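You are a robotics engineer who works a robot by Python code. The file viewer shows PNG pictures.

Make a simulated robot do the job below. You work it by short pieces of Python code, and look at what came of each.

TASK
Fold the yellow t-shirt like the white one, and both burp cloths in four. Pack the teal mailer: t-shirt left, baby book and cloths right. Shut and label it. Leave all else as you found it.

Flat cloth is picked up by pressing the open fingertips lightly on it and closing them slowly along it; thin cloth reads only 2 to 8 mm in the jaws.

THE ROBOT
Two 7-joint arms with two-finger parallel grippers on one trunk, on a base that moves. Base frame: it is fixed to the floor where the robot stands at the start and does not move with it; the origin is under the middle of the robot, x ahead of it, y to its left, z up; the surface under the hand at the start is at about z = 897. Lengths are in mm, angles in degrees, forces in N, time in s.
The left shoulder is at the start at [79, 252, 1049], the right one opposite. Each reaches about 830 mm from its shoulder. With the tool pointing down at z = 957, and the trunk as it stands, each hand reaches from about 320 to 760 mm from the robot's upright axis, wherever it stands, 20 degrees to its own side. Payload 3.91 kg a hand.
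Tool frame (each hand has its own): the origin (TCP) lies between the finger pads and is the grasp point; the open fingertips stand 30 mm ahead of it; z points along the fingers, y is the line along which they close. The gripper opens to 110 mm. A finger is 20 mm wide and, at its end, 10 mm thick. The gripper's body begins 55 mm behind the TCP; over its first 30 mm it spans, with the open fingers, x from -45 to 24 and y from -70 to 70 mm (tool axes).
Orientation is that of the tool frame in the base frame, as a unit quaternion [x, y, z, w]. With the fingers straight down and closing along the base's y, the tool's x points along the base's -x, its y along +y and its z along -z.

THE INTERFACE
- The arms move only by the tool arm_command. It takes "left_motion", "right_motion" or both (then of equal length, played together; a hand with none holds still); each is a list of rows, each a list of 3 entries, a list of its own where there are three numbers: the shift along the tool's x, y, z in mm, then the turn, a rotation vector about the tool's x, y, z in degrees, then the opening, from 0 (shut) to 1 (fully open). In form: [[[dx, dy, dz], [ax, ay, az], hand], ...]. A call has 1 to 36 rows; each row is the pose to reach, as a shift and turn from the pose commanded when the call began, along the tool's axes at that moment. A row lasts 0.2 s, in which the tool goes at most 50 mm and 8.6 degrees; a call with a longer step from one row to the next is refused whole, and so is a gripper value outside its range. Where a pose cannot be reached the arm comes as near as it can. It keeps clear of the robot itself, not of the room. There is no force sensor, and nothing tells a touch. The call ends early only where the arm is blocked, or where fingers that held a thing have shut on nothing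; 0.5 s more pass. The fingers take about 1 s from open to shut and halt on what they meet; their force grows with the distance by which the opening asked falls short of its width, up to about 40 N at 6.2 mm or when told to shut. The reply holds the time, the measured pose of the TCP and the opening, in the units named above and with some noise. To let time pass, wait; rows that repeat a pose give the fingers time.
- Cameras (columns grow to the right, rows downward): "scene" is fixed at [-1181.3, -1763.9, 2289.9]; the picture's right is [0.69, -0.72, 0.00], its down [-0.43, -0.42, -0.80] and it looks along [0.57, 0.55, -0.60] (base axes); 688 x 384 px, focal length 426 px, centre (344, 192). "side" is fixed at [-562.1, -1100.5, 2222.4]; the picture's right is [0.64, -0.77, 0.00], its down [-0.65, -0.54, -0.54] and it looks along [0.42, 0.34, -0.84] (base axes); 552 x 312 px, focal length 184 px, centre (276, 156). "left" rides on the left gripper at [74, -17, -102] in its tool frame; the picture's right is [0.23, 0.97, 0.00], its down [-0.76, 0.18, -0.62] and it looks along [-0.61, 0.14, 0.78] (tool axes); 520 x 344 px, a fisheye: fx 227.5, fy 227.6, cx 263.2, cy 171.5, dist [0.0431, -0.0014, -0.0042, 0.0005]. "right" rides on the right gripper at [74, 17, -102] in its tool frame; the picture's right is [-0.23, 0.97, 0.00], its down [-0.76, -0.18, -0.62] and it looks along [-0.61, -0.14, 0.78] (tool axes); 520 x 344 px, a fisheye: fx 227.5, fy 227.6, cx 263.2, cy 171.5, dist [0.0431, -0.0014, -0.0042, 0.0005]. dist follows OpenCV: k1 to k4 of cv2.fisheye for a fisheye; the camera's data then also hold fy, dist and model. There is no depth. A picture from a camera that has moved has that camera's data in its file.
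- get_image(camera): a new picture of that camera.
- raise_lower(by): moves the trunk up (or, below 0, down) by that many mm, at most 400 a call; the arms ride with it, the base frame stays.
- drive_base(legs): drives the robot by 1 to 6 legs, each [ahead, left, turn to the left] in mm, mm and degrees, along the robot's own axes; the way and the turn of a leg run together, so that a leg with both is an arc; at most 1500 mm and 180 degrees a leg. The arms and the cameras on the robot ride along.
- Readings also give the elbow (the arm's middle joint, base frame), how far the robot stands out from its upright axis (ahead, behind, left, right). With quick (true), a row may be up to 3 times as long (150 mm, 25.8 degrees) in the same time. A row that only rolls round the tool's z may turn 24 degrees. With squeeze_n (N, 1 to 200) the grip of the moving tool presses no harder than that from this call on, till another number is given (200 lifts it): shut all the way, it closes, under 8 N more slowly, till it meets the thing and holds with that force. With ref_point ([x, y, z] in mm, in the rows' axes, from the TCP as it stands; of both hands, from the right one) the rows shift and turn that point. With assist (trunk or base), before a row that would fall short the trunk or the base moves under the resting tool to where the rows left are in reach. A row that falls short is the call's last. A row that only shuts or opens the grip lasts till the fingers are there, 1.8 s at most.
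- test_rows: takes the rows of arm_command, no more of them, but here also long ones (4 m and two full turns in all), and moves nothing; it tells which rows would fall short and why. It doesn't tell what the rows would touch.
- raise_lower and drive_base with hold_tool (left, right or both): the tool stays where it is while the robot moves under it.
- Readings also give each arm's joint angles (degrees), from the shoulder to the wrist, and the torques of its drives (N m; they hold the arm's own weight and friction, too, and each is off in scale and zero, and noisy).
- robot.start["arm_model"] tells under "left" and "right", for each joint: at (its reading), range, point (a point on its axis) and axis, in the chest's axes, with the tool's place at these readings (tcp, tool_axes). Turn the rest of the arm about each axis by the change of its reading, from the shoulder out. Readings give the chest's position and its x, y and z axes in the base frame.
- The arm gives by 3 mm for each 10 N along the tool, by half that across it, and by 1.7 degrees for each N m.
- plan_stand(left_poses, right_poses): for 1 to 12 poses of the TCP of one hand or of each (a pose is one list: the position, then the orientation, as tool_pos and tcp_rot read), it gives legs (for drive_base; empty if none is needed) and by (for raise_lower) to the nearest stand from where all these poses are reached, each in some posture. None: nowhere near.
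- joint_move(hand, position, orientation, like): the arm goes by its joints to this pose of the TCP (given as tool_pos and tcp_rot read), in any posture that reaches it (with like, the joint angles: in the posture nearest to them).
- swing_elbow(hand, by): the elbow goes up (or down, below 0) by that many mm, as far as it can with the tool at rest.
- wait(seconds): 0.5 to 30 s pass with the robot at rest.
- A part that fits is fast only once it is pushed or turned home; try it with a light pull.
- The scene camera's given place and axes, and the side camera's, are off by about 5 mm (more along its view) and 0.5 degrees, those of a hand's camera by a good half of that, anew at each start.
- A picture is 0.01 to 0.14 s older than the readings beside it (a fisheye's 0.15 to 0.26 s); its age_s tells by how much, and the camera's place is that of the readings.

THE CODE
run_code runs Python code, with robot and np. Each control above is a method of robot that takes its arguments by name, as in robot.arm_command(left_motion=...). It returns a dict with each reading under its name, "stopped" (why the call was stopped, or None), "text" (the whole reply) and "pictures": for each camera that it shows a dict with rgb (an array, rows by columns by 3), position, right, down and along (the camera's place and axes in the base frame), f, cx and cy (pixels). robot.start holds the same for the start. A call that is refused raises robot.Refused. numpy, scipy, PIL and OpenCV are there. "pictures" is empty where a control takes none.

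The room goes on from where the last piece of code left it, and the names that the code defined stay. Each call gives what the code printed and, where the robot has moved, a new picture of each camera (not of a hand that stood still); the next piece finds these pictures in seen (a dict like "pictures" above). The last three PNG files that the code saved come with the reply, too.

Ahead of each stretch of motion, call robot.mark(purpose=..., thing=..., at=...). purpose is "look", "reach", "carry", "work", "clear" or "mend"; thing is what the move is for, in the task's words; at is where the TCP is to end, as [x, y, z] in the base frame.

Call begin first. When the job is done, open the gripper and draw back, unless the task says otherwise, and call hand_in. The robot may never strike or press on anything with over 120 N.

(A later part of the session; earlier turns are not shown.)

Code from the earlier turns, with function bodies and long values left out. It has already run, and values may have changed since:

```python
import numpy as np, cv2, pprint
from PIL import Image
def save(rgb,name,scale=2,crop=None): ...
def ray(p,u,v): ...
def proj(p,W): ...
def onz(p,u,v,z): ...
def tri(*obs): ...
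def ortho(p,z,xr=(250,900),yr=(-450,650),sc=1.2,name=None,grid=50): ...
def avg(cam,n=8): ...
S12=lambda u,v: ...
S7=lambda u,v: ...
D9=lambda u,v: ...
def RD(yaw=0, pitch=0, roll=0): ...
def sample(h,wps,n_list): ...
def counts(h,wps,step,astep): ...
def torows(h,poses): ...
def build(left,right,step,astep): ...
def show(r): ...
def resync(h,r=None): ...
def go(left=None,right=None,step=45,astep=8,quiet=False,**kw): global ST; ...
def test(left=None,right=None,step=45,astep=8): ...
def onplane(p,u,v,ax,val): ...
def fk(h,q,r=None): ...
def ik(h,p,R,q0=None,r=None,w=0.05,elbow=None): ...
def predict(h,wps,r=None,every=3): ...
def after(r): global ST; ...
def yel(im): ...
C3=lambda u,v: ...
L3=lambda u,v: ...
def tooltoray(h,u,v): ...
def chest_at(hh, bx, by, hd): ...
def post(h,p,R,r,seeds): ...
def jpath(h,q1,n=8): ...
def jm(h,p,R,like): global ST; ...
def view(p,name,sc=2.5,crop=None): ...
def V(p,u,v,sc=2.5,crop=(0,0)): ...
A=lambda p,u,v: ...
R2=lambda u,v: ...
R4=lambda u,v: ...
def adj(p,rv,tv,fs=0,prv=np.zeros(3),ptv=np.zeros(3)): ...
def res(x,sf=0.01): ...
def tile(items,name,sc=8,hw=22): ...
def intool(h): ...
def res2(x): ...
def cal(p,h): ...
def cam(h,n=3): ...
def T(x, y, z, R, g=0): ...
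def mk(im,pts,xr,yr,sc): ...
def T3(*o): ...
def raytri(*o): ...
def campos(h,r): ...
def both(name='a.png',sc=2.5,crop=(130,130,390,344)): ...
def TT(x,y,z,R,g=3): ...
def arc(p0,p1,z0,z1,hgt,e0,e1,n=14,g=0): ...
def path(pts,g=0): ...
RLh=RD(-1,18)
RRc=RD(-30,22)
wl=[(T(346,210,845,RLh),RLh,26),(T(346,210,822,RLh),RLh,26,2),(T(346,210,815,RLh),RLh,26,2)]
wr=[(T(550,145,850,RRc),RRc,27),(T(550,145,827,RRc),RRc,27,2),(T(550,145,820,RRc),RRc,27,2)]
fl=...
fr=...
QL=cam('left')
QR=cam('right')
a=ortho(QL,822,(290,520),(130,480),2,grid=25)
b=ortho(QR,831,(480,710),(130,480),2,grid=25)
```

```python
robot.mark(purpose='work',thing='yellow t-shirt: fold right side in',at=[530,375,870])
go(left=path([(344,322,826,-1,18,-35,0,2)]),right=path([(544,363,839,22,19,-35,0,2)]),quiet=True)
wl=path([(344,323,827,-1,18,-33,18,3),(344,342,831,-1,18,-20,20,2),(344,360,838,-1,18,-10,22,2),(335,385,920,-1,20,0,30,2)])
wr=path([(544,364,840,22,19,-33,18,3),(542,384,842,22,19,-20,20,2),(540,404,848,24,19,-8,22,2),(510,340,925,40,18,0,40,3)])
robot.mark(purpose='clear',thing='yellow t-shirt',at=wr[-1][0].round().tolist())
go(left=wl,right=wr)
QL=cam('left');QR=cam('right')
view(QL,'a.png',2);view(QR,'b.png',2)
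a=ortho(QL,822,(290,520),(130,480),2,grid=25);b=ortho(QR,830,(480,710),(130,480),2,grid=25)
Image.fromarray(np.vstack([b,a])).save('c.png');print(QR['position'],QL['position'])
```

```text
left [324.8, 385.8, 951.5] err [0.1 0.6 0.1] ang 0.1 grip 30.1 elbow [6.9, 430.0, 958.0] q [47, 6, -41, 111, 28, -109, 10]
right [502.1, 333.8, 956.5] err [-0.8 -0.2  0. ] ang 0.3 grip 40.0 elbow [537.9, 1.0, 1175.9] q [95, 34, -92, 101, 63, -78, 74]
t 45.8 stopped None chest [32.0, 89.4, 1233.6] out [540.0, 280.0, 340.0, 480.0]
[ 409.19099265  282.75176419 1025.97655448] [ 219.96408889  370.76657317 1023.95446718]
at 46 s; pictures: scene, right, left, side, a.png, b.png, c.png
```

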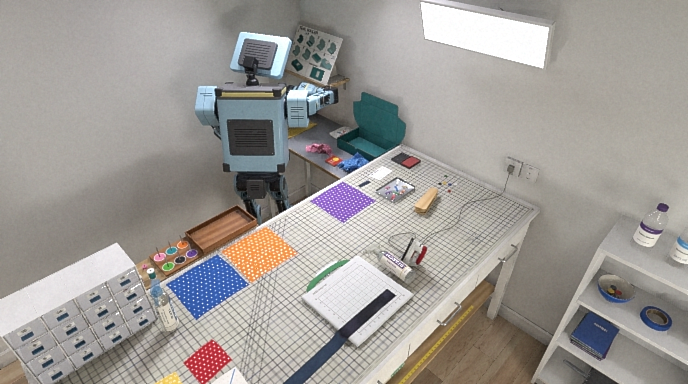

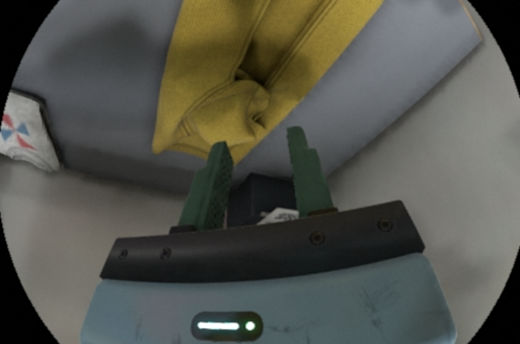

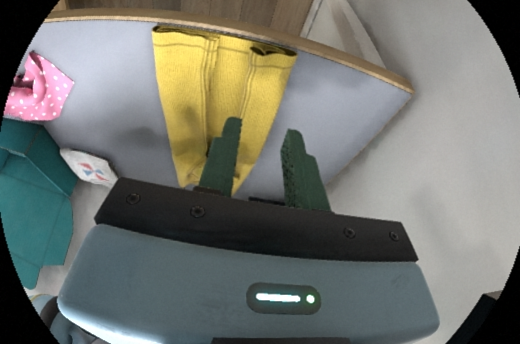

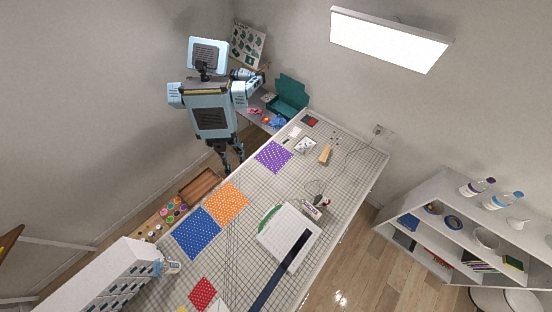

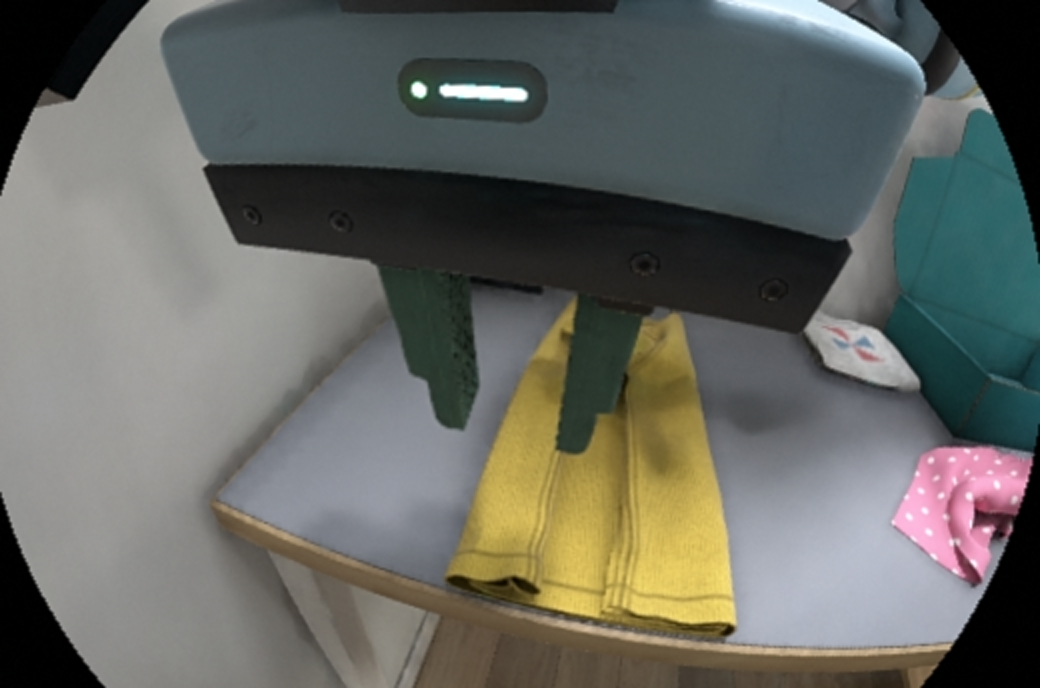

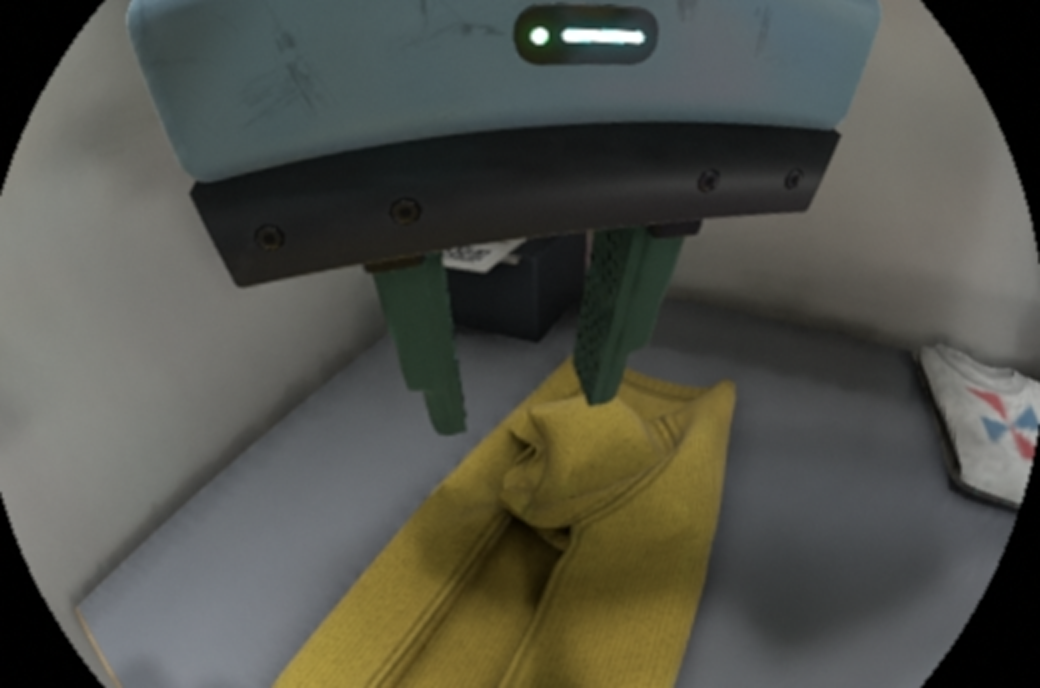

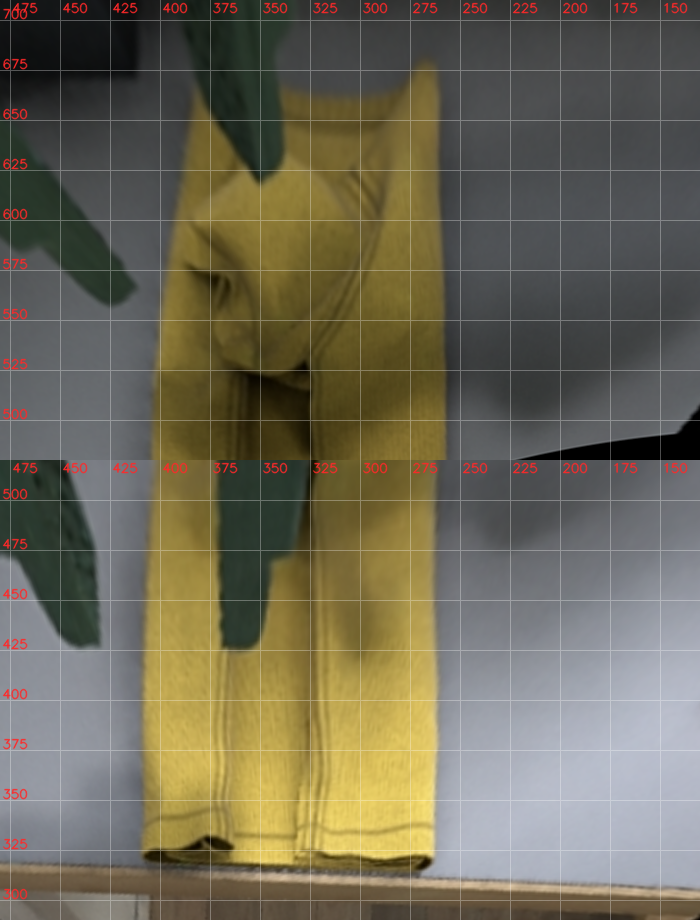

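```python
RC=RD(88,18)
wr=[(T(590,325,875,RD(75,20)),RD(75,20),38),(T(648,323,850,RC),RC,38),(T(648,323,823,RC),RC,38,3)]
fr=path([(645,323,855,88,18,-8),(620,324,892,88,18,-22),(565,326,915,88,18,-35),(495,329,915,88,18,-42),(425,332,890,88,18,-45),(370,335,845,88,18,-45)])
for pl,Rl in [((240,455,950),RD(0,28)),((270,470,930),RD(0,20))]:
    predict('left',[(pl,Rl,30)],every=9)
predict('right',wr+fr,every=3);test(left=[((240,455,950),RD(0,28),30)],right=wr+fr)
```

```text
0 [296. 408. 951.] err 0.0 0.0 [43, 11, -38, 117, 29, -107, 8] elbow [-28. 441. 949.] wrist [ 223.  409. 1126.]
2 [240. 455. 950.] err 0.0 0.0 [35, 22, -28, 126, 35, -101, 4] elbow [-103.  457.  942.] wrist [ 151.  455. 1118.]
0 [306. 413. 944.] err 0.0 0.0 [45, 10, -39, 113, 30, -108, 8] elbow [-16. 443. 955.] wrist [ 241.  414. 1123.]
2 [270. 470. 930.] err 0.0 0.0 [42, 18, -32, 114, 34, -105, 2] elbow [-62. 465. 954.] wrist [ 205.  470. 1108.]
0 [520. 330. 946.] err 0.0 0.0 [94, 36, -93, 99, 63, -73, 64] elbow [ 541.  -13. 1174.] wrist [ 479.  286. 1127.]
3 [570. 319. 916.] err 0.0 0.0 [92, 41, -94, 91, 70, -61, 31] elbow [ 544.  -41. 1165.] wrist [ 547.  260. 1095.]
6 [648. 314. 881.] err 0.0 0.0 [88, 37, -90, 66, 86, -58, -16] elbow [ 537.  -22. 1145.] wrist [ 646.  255. 1062.]
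9 [648. 314. 854.] err 0.0 0.0 [85, 35, -90, 63, 86, -55, -18] elbow [ 531.  -15. 1132.] wrist [ 646.  255. 1035.]
12 [609. 315. 924.] err 0.0 0.0 [92, 41, -96, 92, 53, -64, 14] elbow [ 544.  -40. 1167.] wrist [ 539.  259. 1092.]
15 [512. 319. 945.] err 0.0 0.0 [92, 34, -100, 111, 32, -86, 35] elbow [ 536.   -2. 1160.] wrist [ 398.  264. 1086.]
18 [405. 323. 918.] err 0.0 0.0 [87, 19, -105, 114, 24, -103, 47] elbow [ 497.   68. 1119.] wrist [ 275.  269. 1046.]
20 [350. 326. 873.] err 0.0 0.0 [80, 11, -109, 109, 20, -106, 52] elbow [ 460.   96. 1081.] wrist [ 220.  272. 1001.]
21 rows: every row is in reach
at 46 s; pictures: scene, side
```

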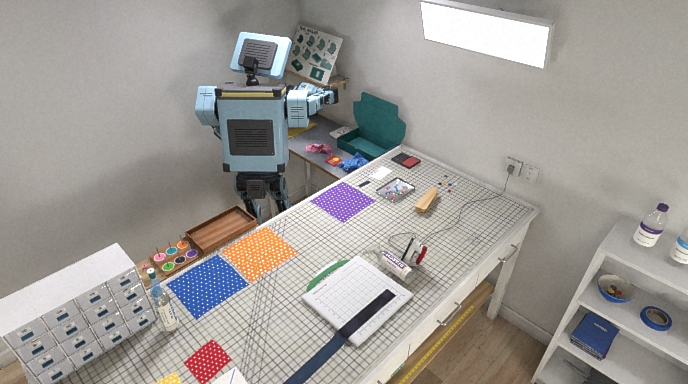

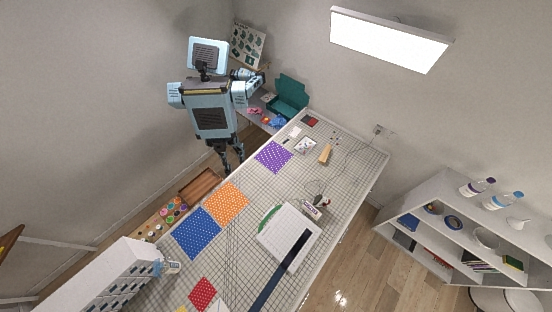

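```python
robot.mark(purpose='reach',thing='yellow t-shirt collar',at=wr[1][0].round().tolist())
r=robot.swing_elbow(hand='right',by=-100);ST=r;show(r)
predict('right',wr+fr,every=3)
go(left=[((290,415,910),RD(0,24),30),((260,445,890),RD(0,28),30)],right=[(T(570,325,868,RD(68,22)),RD(68,22),38),(T(640,323,850,RC),RC,38)])
QR=cam('right');view(QR,'b.png',2)
ortho(QR,828,(540,720),(230,420),4,grid=25,name='c.png');print(QR['position'])
```

```text
left [325.1, 386.0, 951.5] err [0.4 0.8 0.1] ang 0.1 grip 30.1 elbow [7.9, 429.9, 958.2] q [47, 6, -41, 111, 28, -109, 10]
right [503.1, 335.2, 956.8] err [0.2 1.2 0.3] ang 0.3 grip 40.0 elbow [506.7, -1.0, 1079.2] q [73, 29, -63, 100, 48, -95, 62]
t 47.3 stopped None chest [32.2, 89.6, 1233.6] out [550.0, 280.0, 340.0, 470.0]
0 [520. 330. 946.] err 0.0 0.0 [72, 32, -63, 99, 49, -90, 53] elbow [ 511.  -17. 1080.] wrist [ 479.  286. 1127.]
3 [570. 319. 916.] err 0.0 0.0 [71, 37, -63, 91, 57, -76, 22] elbow [ 518.  -47. 1084.] wrist [ 547.  260. 1095.]
6 [648. 314. 881.] err 0.0 0.0 [74, 34, -63, 67, 69, -70, -19] elbow [ 517.  -24. 1090.] wrist [ 646.  255. 1062.]
9 [648. 314. 854.] err 0.0 0.0 [72, 32, -63, 63, 69, -67, -21] elbow [ 511.  -19. 1080.] wrist [ 646.  255. 1035.]
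12 [609. 315. 924.] err 0.0 0.0 [73, 38, -68, 92, 43, -75, 3] elbow [ 523.  -49. 1093.] wrist [ 539.  259. 1092.]
15 [512. 319. 945.] err 0.0 0.0 [72, 33, -76, 111, 21, -94, 19] elbow [ 510.  -23. 1076.] wrist [ 398.  264. 1086.]
18 [405. 323. 918.] err 0.0 0.0 [68, 21, -86, 114, 8, -109, 28] elbow [ 469.   30. 1037.] wrist [ 275.  269. 1046.]
20 [350. 326. 873.] err 0.0 0.0 [63, 14, -91, 109, 2, -110, 33] elbow [ 433.   49. 1007.] wrist [ 220.  272. 1001.]
left [259.7, 445.9, 889.6] err [-0.3  0.9 -0.4] ang 0.3 grip 30.1 elbow [-111.8, 445.2, 934.1] q [32, 21, -34, 119, 30, -90, 2]
right [638.7, 315.0, 881.2] err [-1.   1.3 -0.3] ang 0.4 grip 37.0 elbow [517.9, -28.0, 1090.1] q [74, 34, -64, 69, 70, -70, -17]
t 49.1 stopped None chest [32.0, 89.5, 1233.6] out [650.0, 280.0, 430.0, 500.0]
[615.7112356  210.49969047 950.1786318 ]
at 49 s; pictures: scene, right, left, side, b.png, c.png
```

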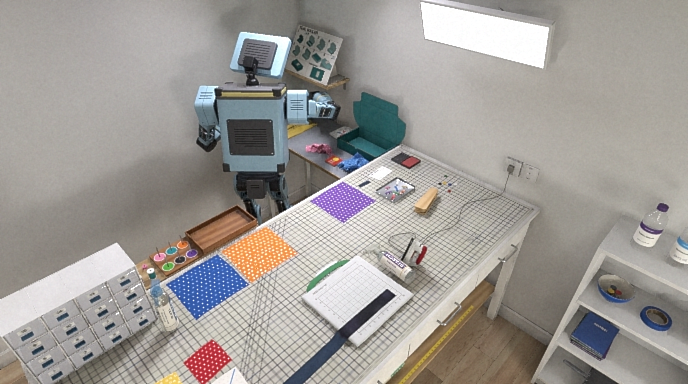

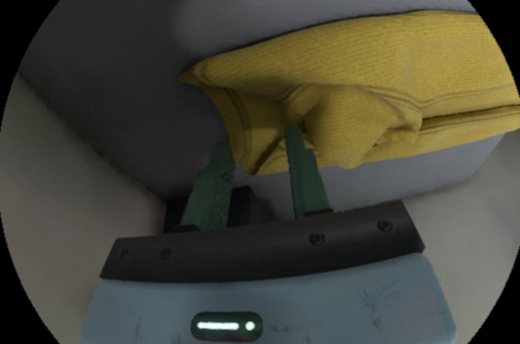

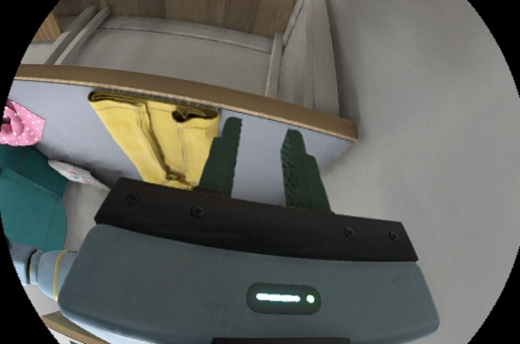

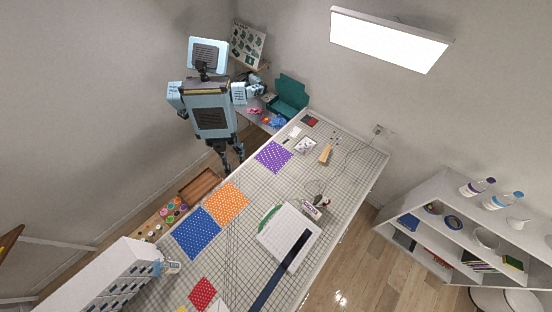

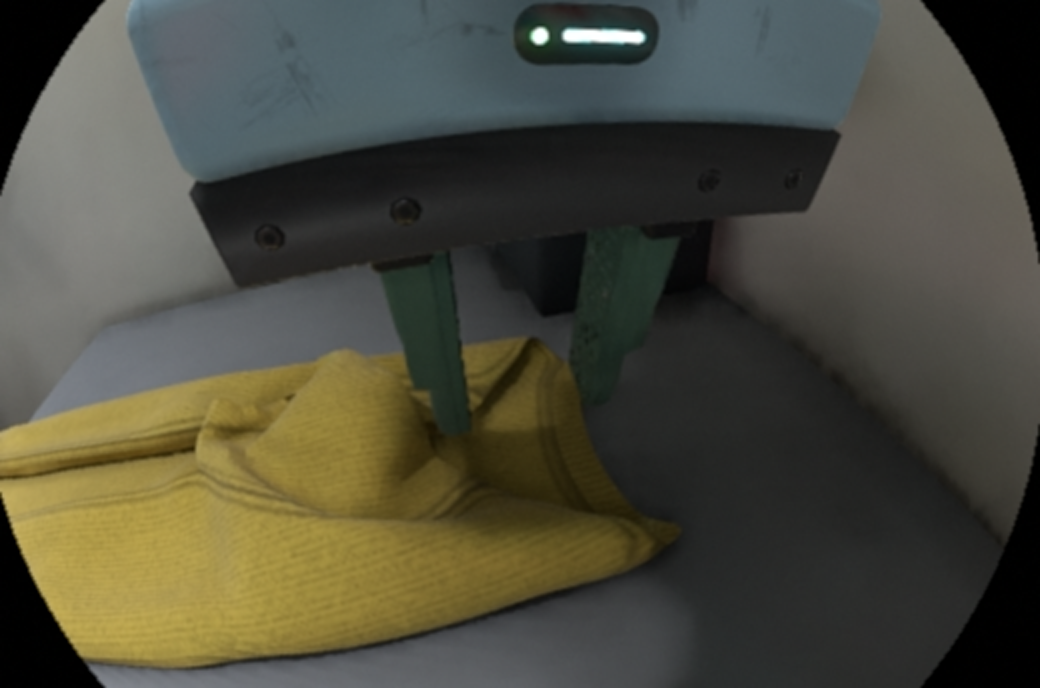

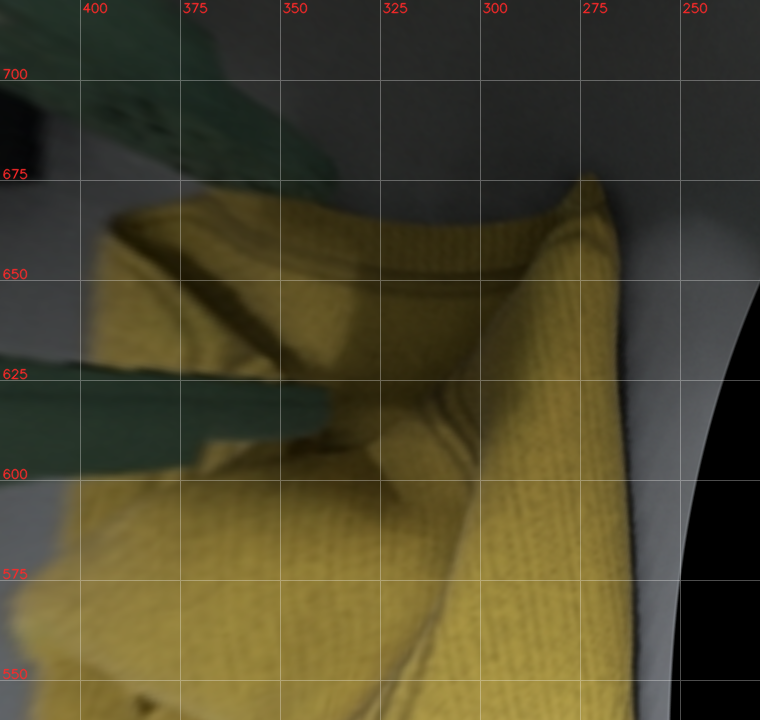

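```python
RC=RD(88,18,2)
robot.mark(purpose='reach',thing='yellow t-shirt collar',at=T(643,325,823,RC,40).round().tolist())
go(right=[(T(643,325,832,RC,40),RC,41,2),(T(643,325,823,RC,40),RC,41,2)])
view(cam('right'),'a.png',3,(130,110,390,300))
```

```text
left [259.7, 445.0, 889.7] err [-0.3  0.  -0.3] ang 0.3 grip 30.1 elbow [-112.0, 444.1, 933.9] q [32, 21, -34, 119, 30, -90, 2]
right [643.7, 316.9, 858.6] err [0.  1.2 3.5] ang 0.3 grip 40.0 elbow [512.1, -15.0, 1082.1] q [73, 32, -63, 62, 71, -68, -22]
t 50.3 stopped None chest [31.6, 89.0, 1233.6] out [650.0, 280.0, 430.0, 480.0]
at 51 s; pictures: scene, right, side, a.png
```

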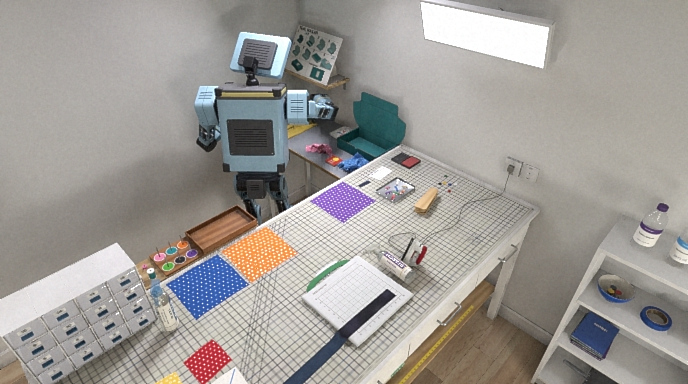

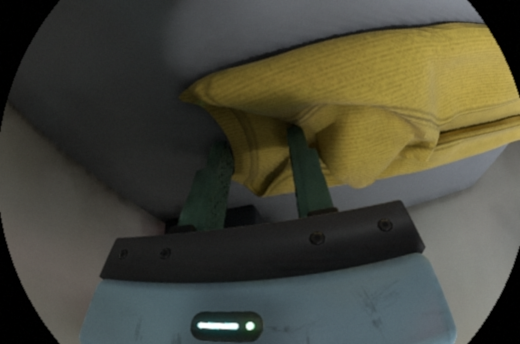

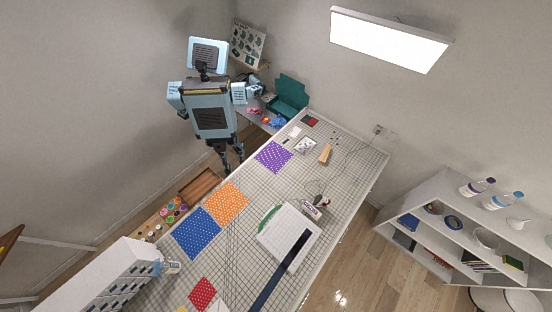

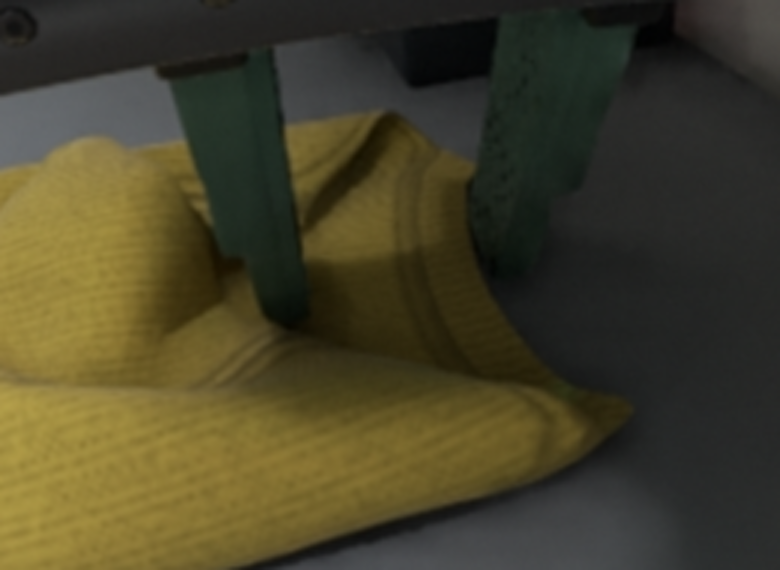

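```python
RC0=RD(88,18,0)
robot.mark(purpose='work',thing='yellow t-shirt: fold in half',at=[560,318,945])
go(right=[(T(643,325,822.5,RC0),RC0,0,10)])
view(cam('right'),'a.png',3,(130,110,390,300))
QL=cam('left');ortho(QL,822,(290,420),(230,450),3,grid=25,name='c.png');
```

```text
left [259.3, 445.2, 889.7] err [-0.7  0.2 -0.3] ang 0.3 grip 30.1 elbow [-111.9, 444.8, 933.9] q [32, 21, -34, 119, 30, -90, 2]
right [641.8, 317.9, 859.2] err [-0.9  2.2  5.2] ang 0.6 grip 2.8 elbow [512.0, -18.0, 1082.0] q [73, 32, -64, 64, 69, -68, -20]
t 53.0 stopped None chest [31.3, 89.2, 1233.5] out [650.0, 280.0, 430.0, 480.0]
at 53 s; pictures: scene, right, side, a.png, c.png
```

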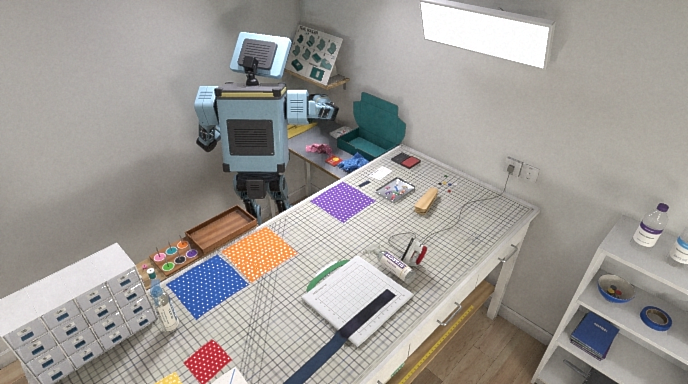

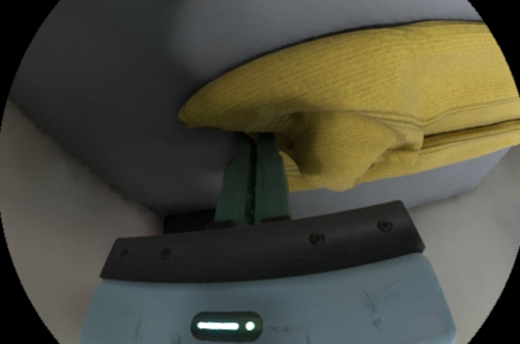

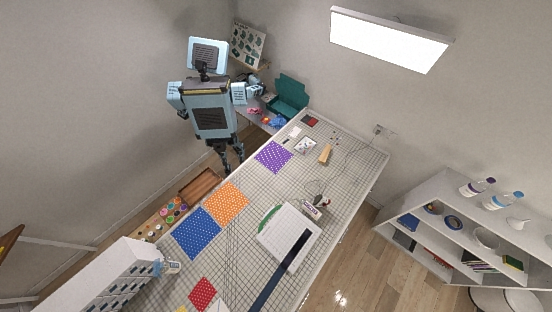

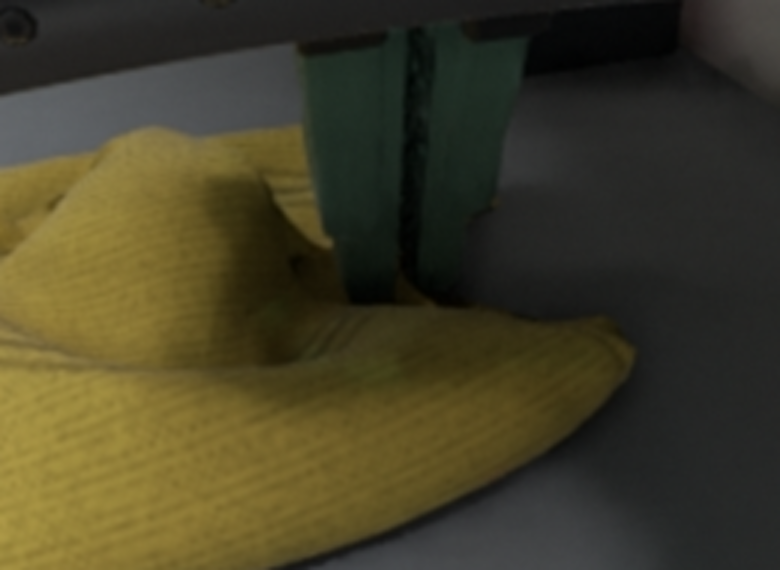

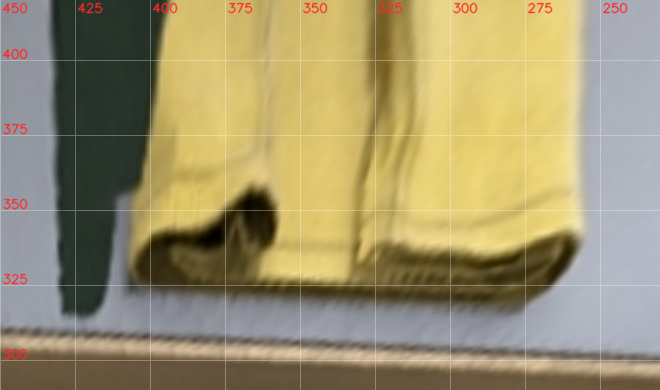

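```python
fr1=path([(640,325,852,88,18,-8),(620,325,888,88,18,-22),(570,327,918,88,18,-35),(505,329,922,88,18,-43),(460,331,908,88,18,-46)])
robot.mark(purpose='work',thing='yellow t-shirt: fold in half',at=fr1[-1][0].round().tolist())
go(right=fr1,step=25,astep=6)
QL=cam('left');QR=cam('right')
view(QL,'a.png',2);view(QR,'b.png',2)
ortho(QL,822,(290,420),(230,450),3,grid=25,name='c.png');
```

```text
left [260.2, 445.6, 890.4] err [0.2 0.6 0.4] ang 0.3 grip 30.1 elbow [-111.0, 444.9, 934.1] q [32, 21, -34, 119, 30, -91, 2]
right [439.1, 323.1, 936.4] err [-0.1  0.6  0.4] ang 0.3 grip 2.7 elbow [490.9, 20.1, 1062.0] q [73, 25, -86, 115, 12, -106, 27]
t 56.1 stopped None chest [32.1, 89.8, 1233.3] out [500.0, 280.0, 430.0, 420.0]
at 57 s; pictures: scene, right, side, a.png, b.png, c.png
```

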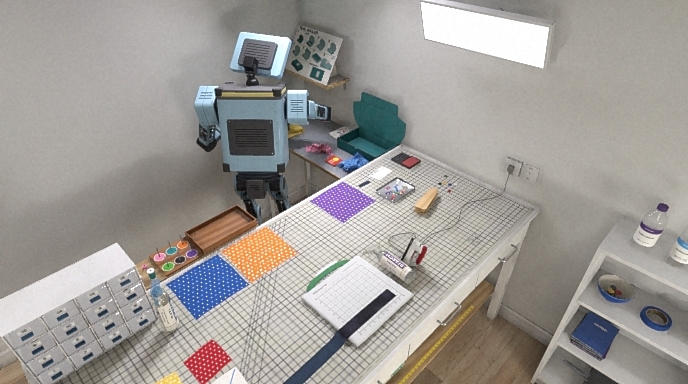

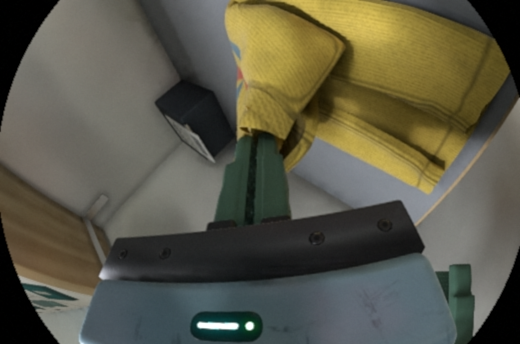

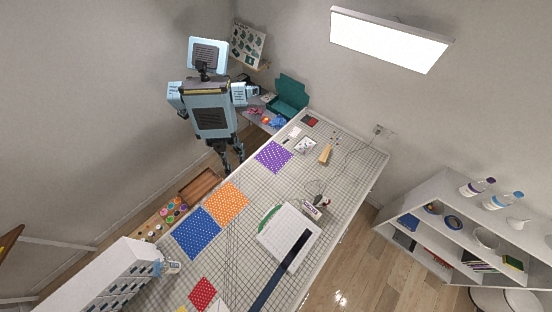

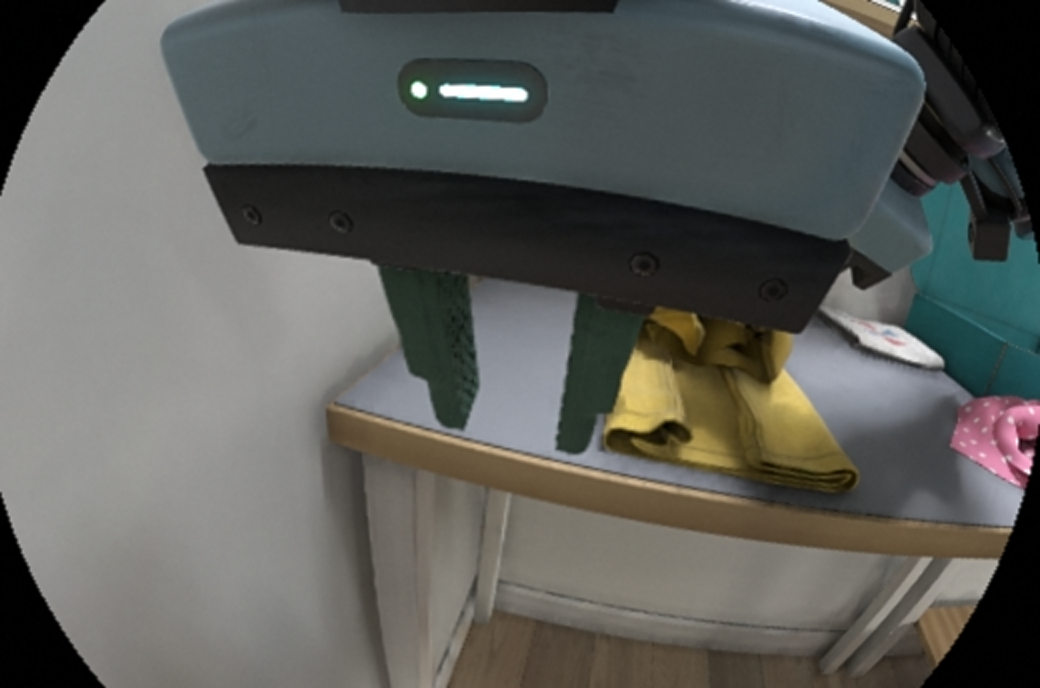

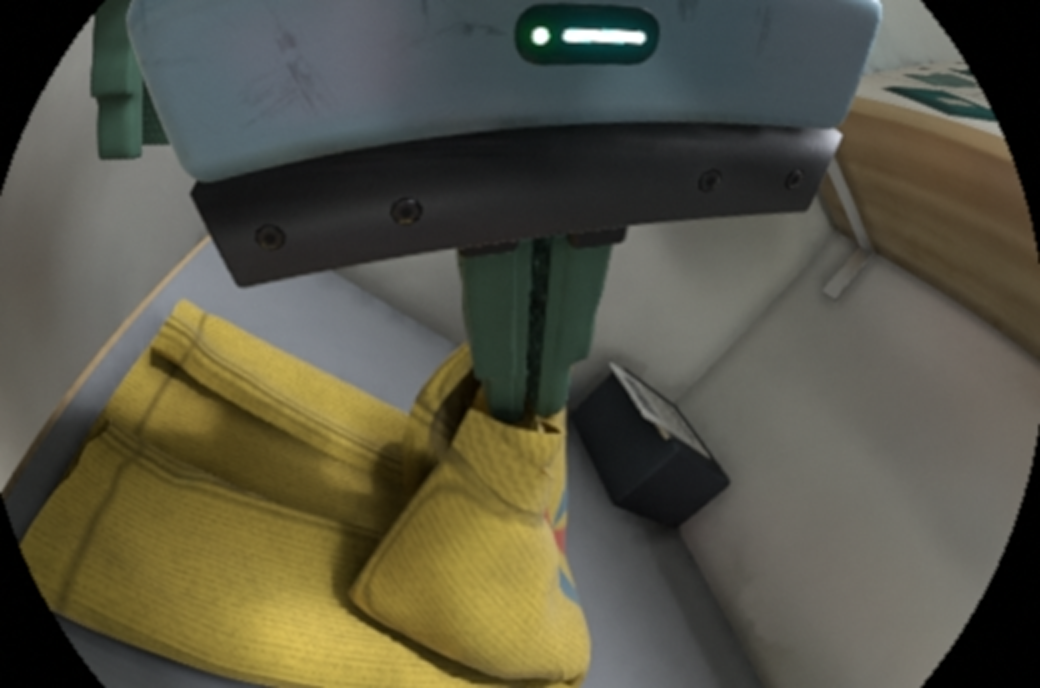

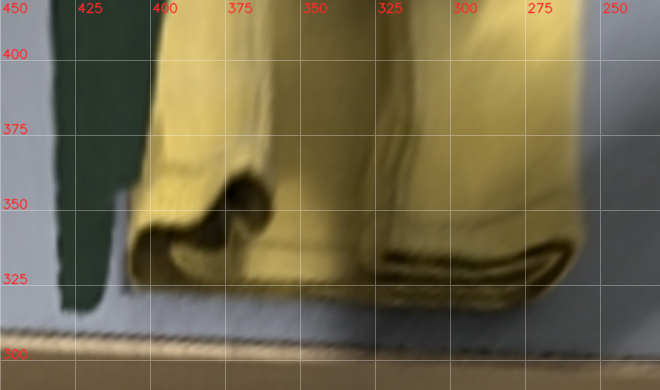

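```python
fr2=path([(415,332,888,88,18,-48),(385,334,865,88,18,-50),(368,335,848,88,18,-50)])
robot.mark(purpose='work',thing='yellow t-shirt: fold in half',at=fr2[-1][0].round().tolist())
go(right=fr2,step=20,astep=6)
QL=cam('left');QR=cam('right')
view(QL,'a.png',3,(200,100,520,300));view(QR,'b.png',2)
ortho(QR,835,(290,560),(220,450),3,grid=25,name='c.png');print(QR['position'])
```

```text
left [260.1, 445.6, 890.2] err [0.1 0.6 0.2] ang 0.3 grip 30.1 elbow [-112.0, 445.2, 934.1] q [32, 21, -34, 119, 30, -90, 2]
right [345.8, 327.1, 874.4] err [-0.   0.6 -0.3] ang 0.1 grip 2.7 elbow [431.0, 63.8, 1014.9] q [65, 12, -96, 108, 1, -113, 35]
t 58.7 stopped None chest [32.0, 89.8, 1233.4] out [460.0, 280.0, 430.0, 350.0]
[276.81575508 224.27860526 903.08436771]
at 60 s; pictures: scene, right, side, a.png, b.png, c.png
```

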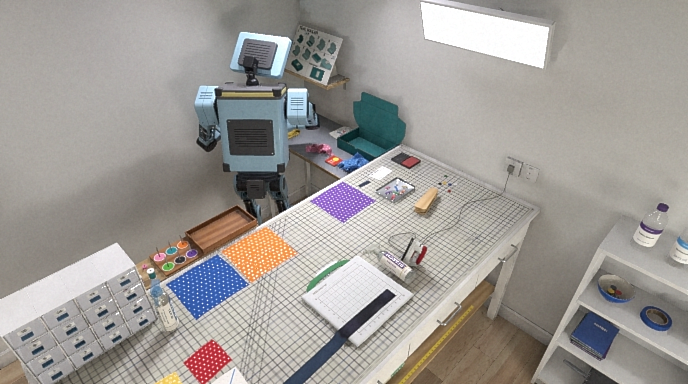

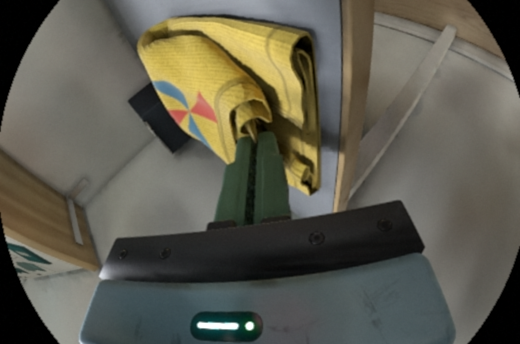

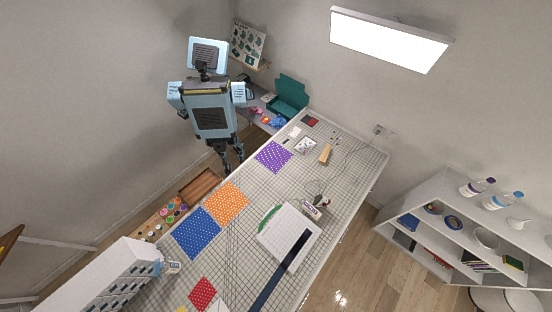

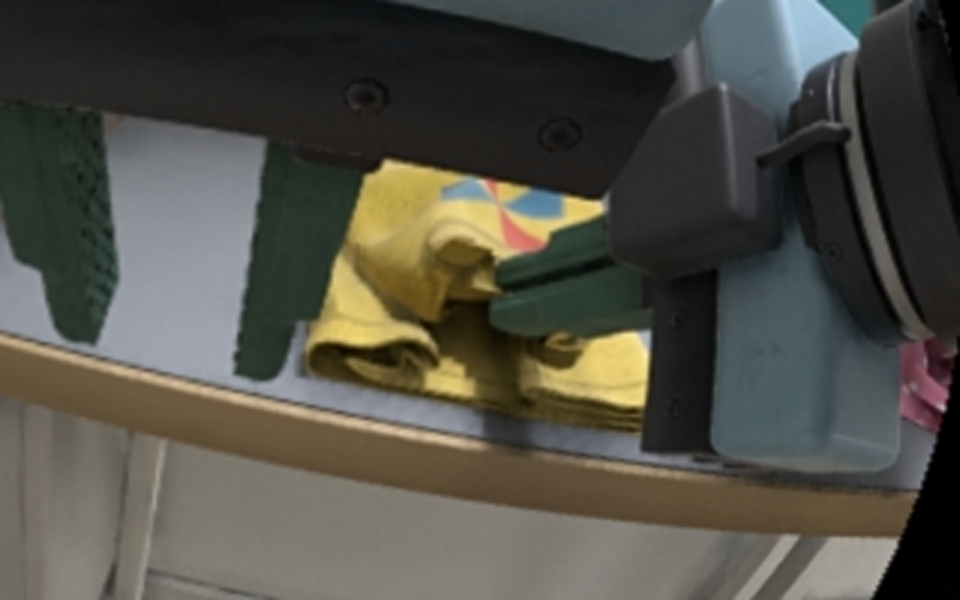

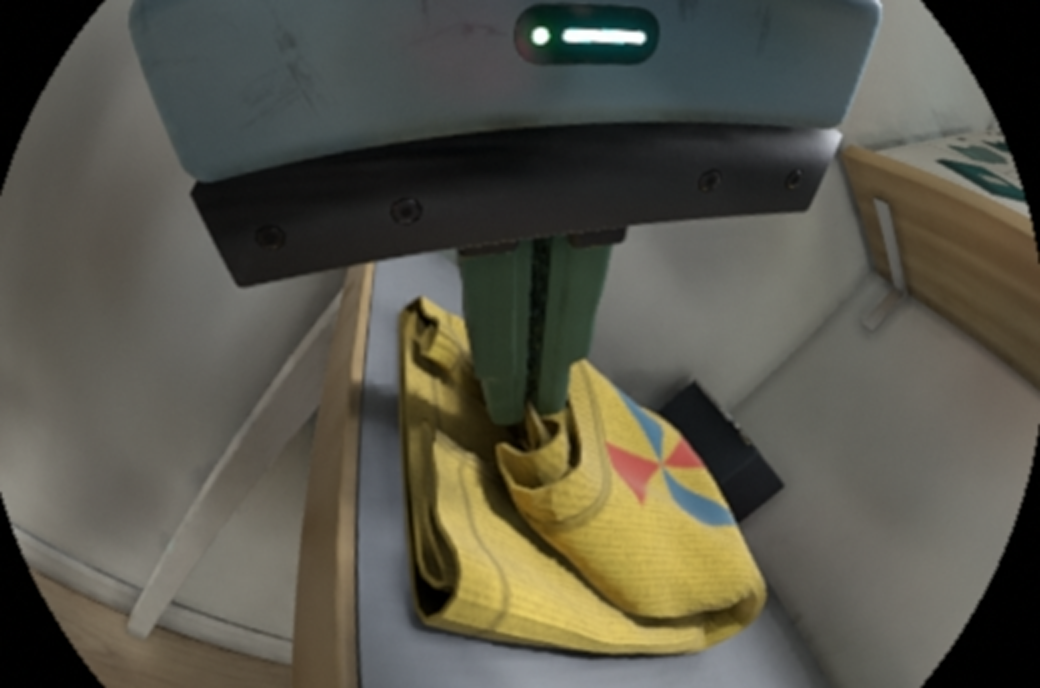

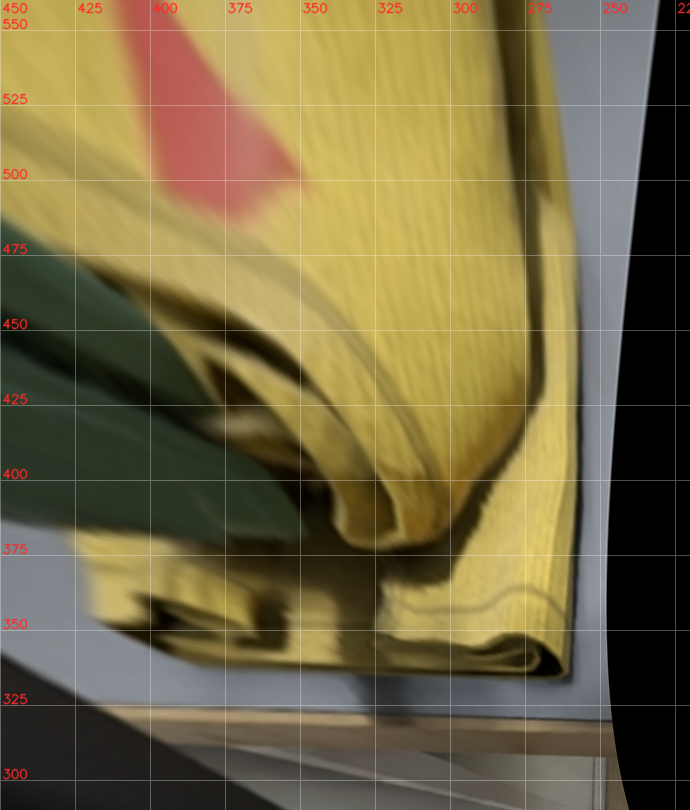

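```python
V2=lambda p,u,v:V(p,u,v,2)
print('fold corner',onz(*V2(QR,763,595),840).round(),onz(*V2(QR,735,635),830).round(),'hem corner',onz(*V2(QR,420,622),826).round(),'table edge',onz(*V2(QR,357,622),824).round())
VL=lambda u,v:V(QL,u,v,3,(200,100))
print('pinwheel',tri(V2(QR,662,466),VL(500,207)))
print('red corners',tri(V2(QR,607,445),VL(517,250)),tri(V2(QR,645,503),VL(545,246)))
PS4=avg('scene',6);PD4=avg('side',6);save(PS4['rgb'],'a.png',10,(275,100,365,170))
```

```text
fold corner [654. 299. 840.] [560. 269. 830.] hem corner [342. 266. 826.] table edge [327. 264. 824.]
pinwheel (array([435.4, 322.9, 861. ]), [8.9, 8.9])
red corners (array([401.3, 323.1, 855.5]), [8.7, 8.7]) (array([417.5, 303.9, 853. ]), [8.4, 8.4])
at 63 s; pictures: a.png
```

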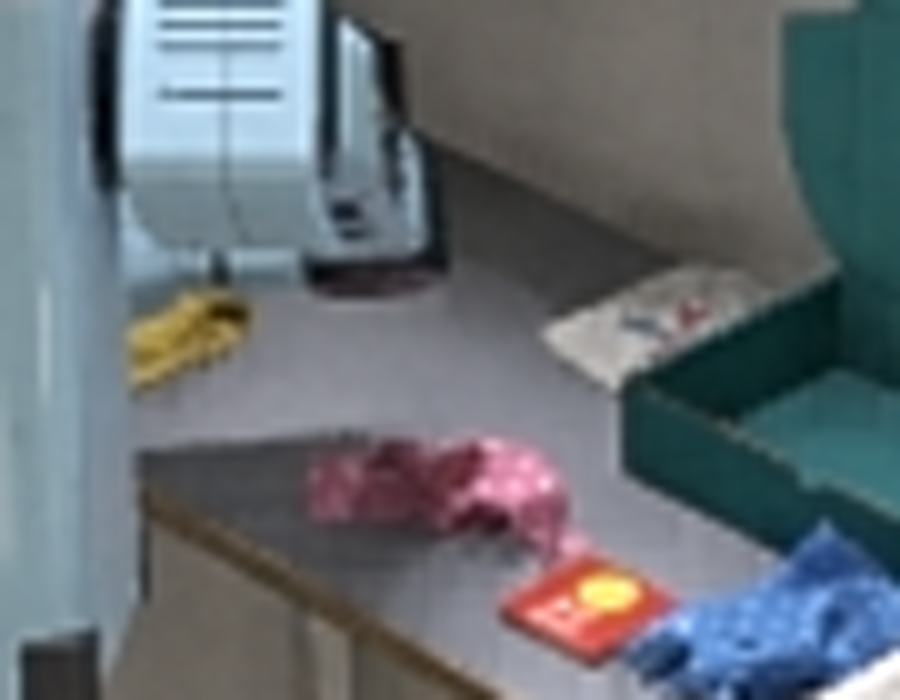

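```python
robot.mark(purpose='work',thing='yellow t-shirt: fold in half',at=[335,327,866])
go(right=path([(354,336,838,88,18,-50,0,2)]),quiet=True)
wr=path([(353,336,838,88,18,-48,20,3),(335,336,839,88,18,-38,22,2),(312,336,845,88,18,-28,24,2),(335,290,915,70,22,-12,30,3),(375,235,930,45,20,0,30,3)])
robot.mark(purpose='clear',thing='yellow t-shirt',at=wr[-1][0].round().tolist())
test(right=wr)
go(right=wr)
QL=cam('left');QR=cam('right')
view(QL,'a.png',3,(200,100,520,300));view(QR,'b.png',2)
ortho(QR,835,(290,560),(220,450),3,grid=25,name='c.png');print(QR['position'])
```

```text
14 rows: every row is in reach
left [260.2, 445.4, 889.8] err [ 0.2  0.4 -0.2] ang 0.3 grip 30.1 elbow [-112.0, 445.2, 934.1] q [32, 21, -34, 119, 30, -91, 2]
right [367.6, 227.8, 961.6] err [-0.1  0.1  0.2] ang 0.3 grip 30.7 elbow [496.0, -54.0, 1043.8] q [63, 35, -66, 136, 42, -108, 79]
t 67.8 stopped None chest [32.3, 89.7, 1233.1] out [460.0, 280.0, 430.0, 500.0]
[ 278.23606005  166.88830215 1028.07831884]
at 68 s; pictures: scene, right, side, a.png, b.png, c.png
```

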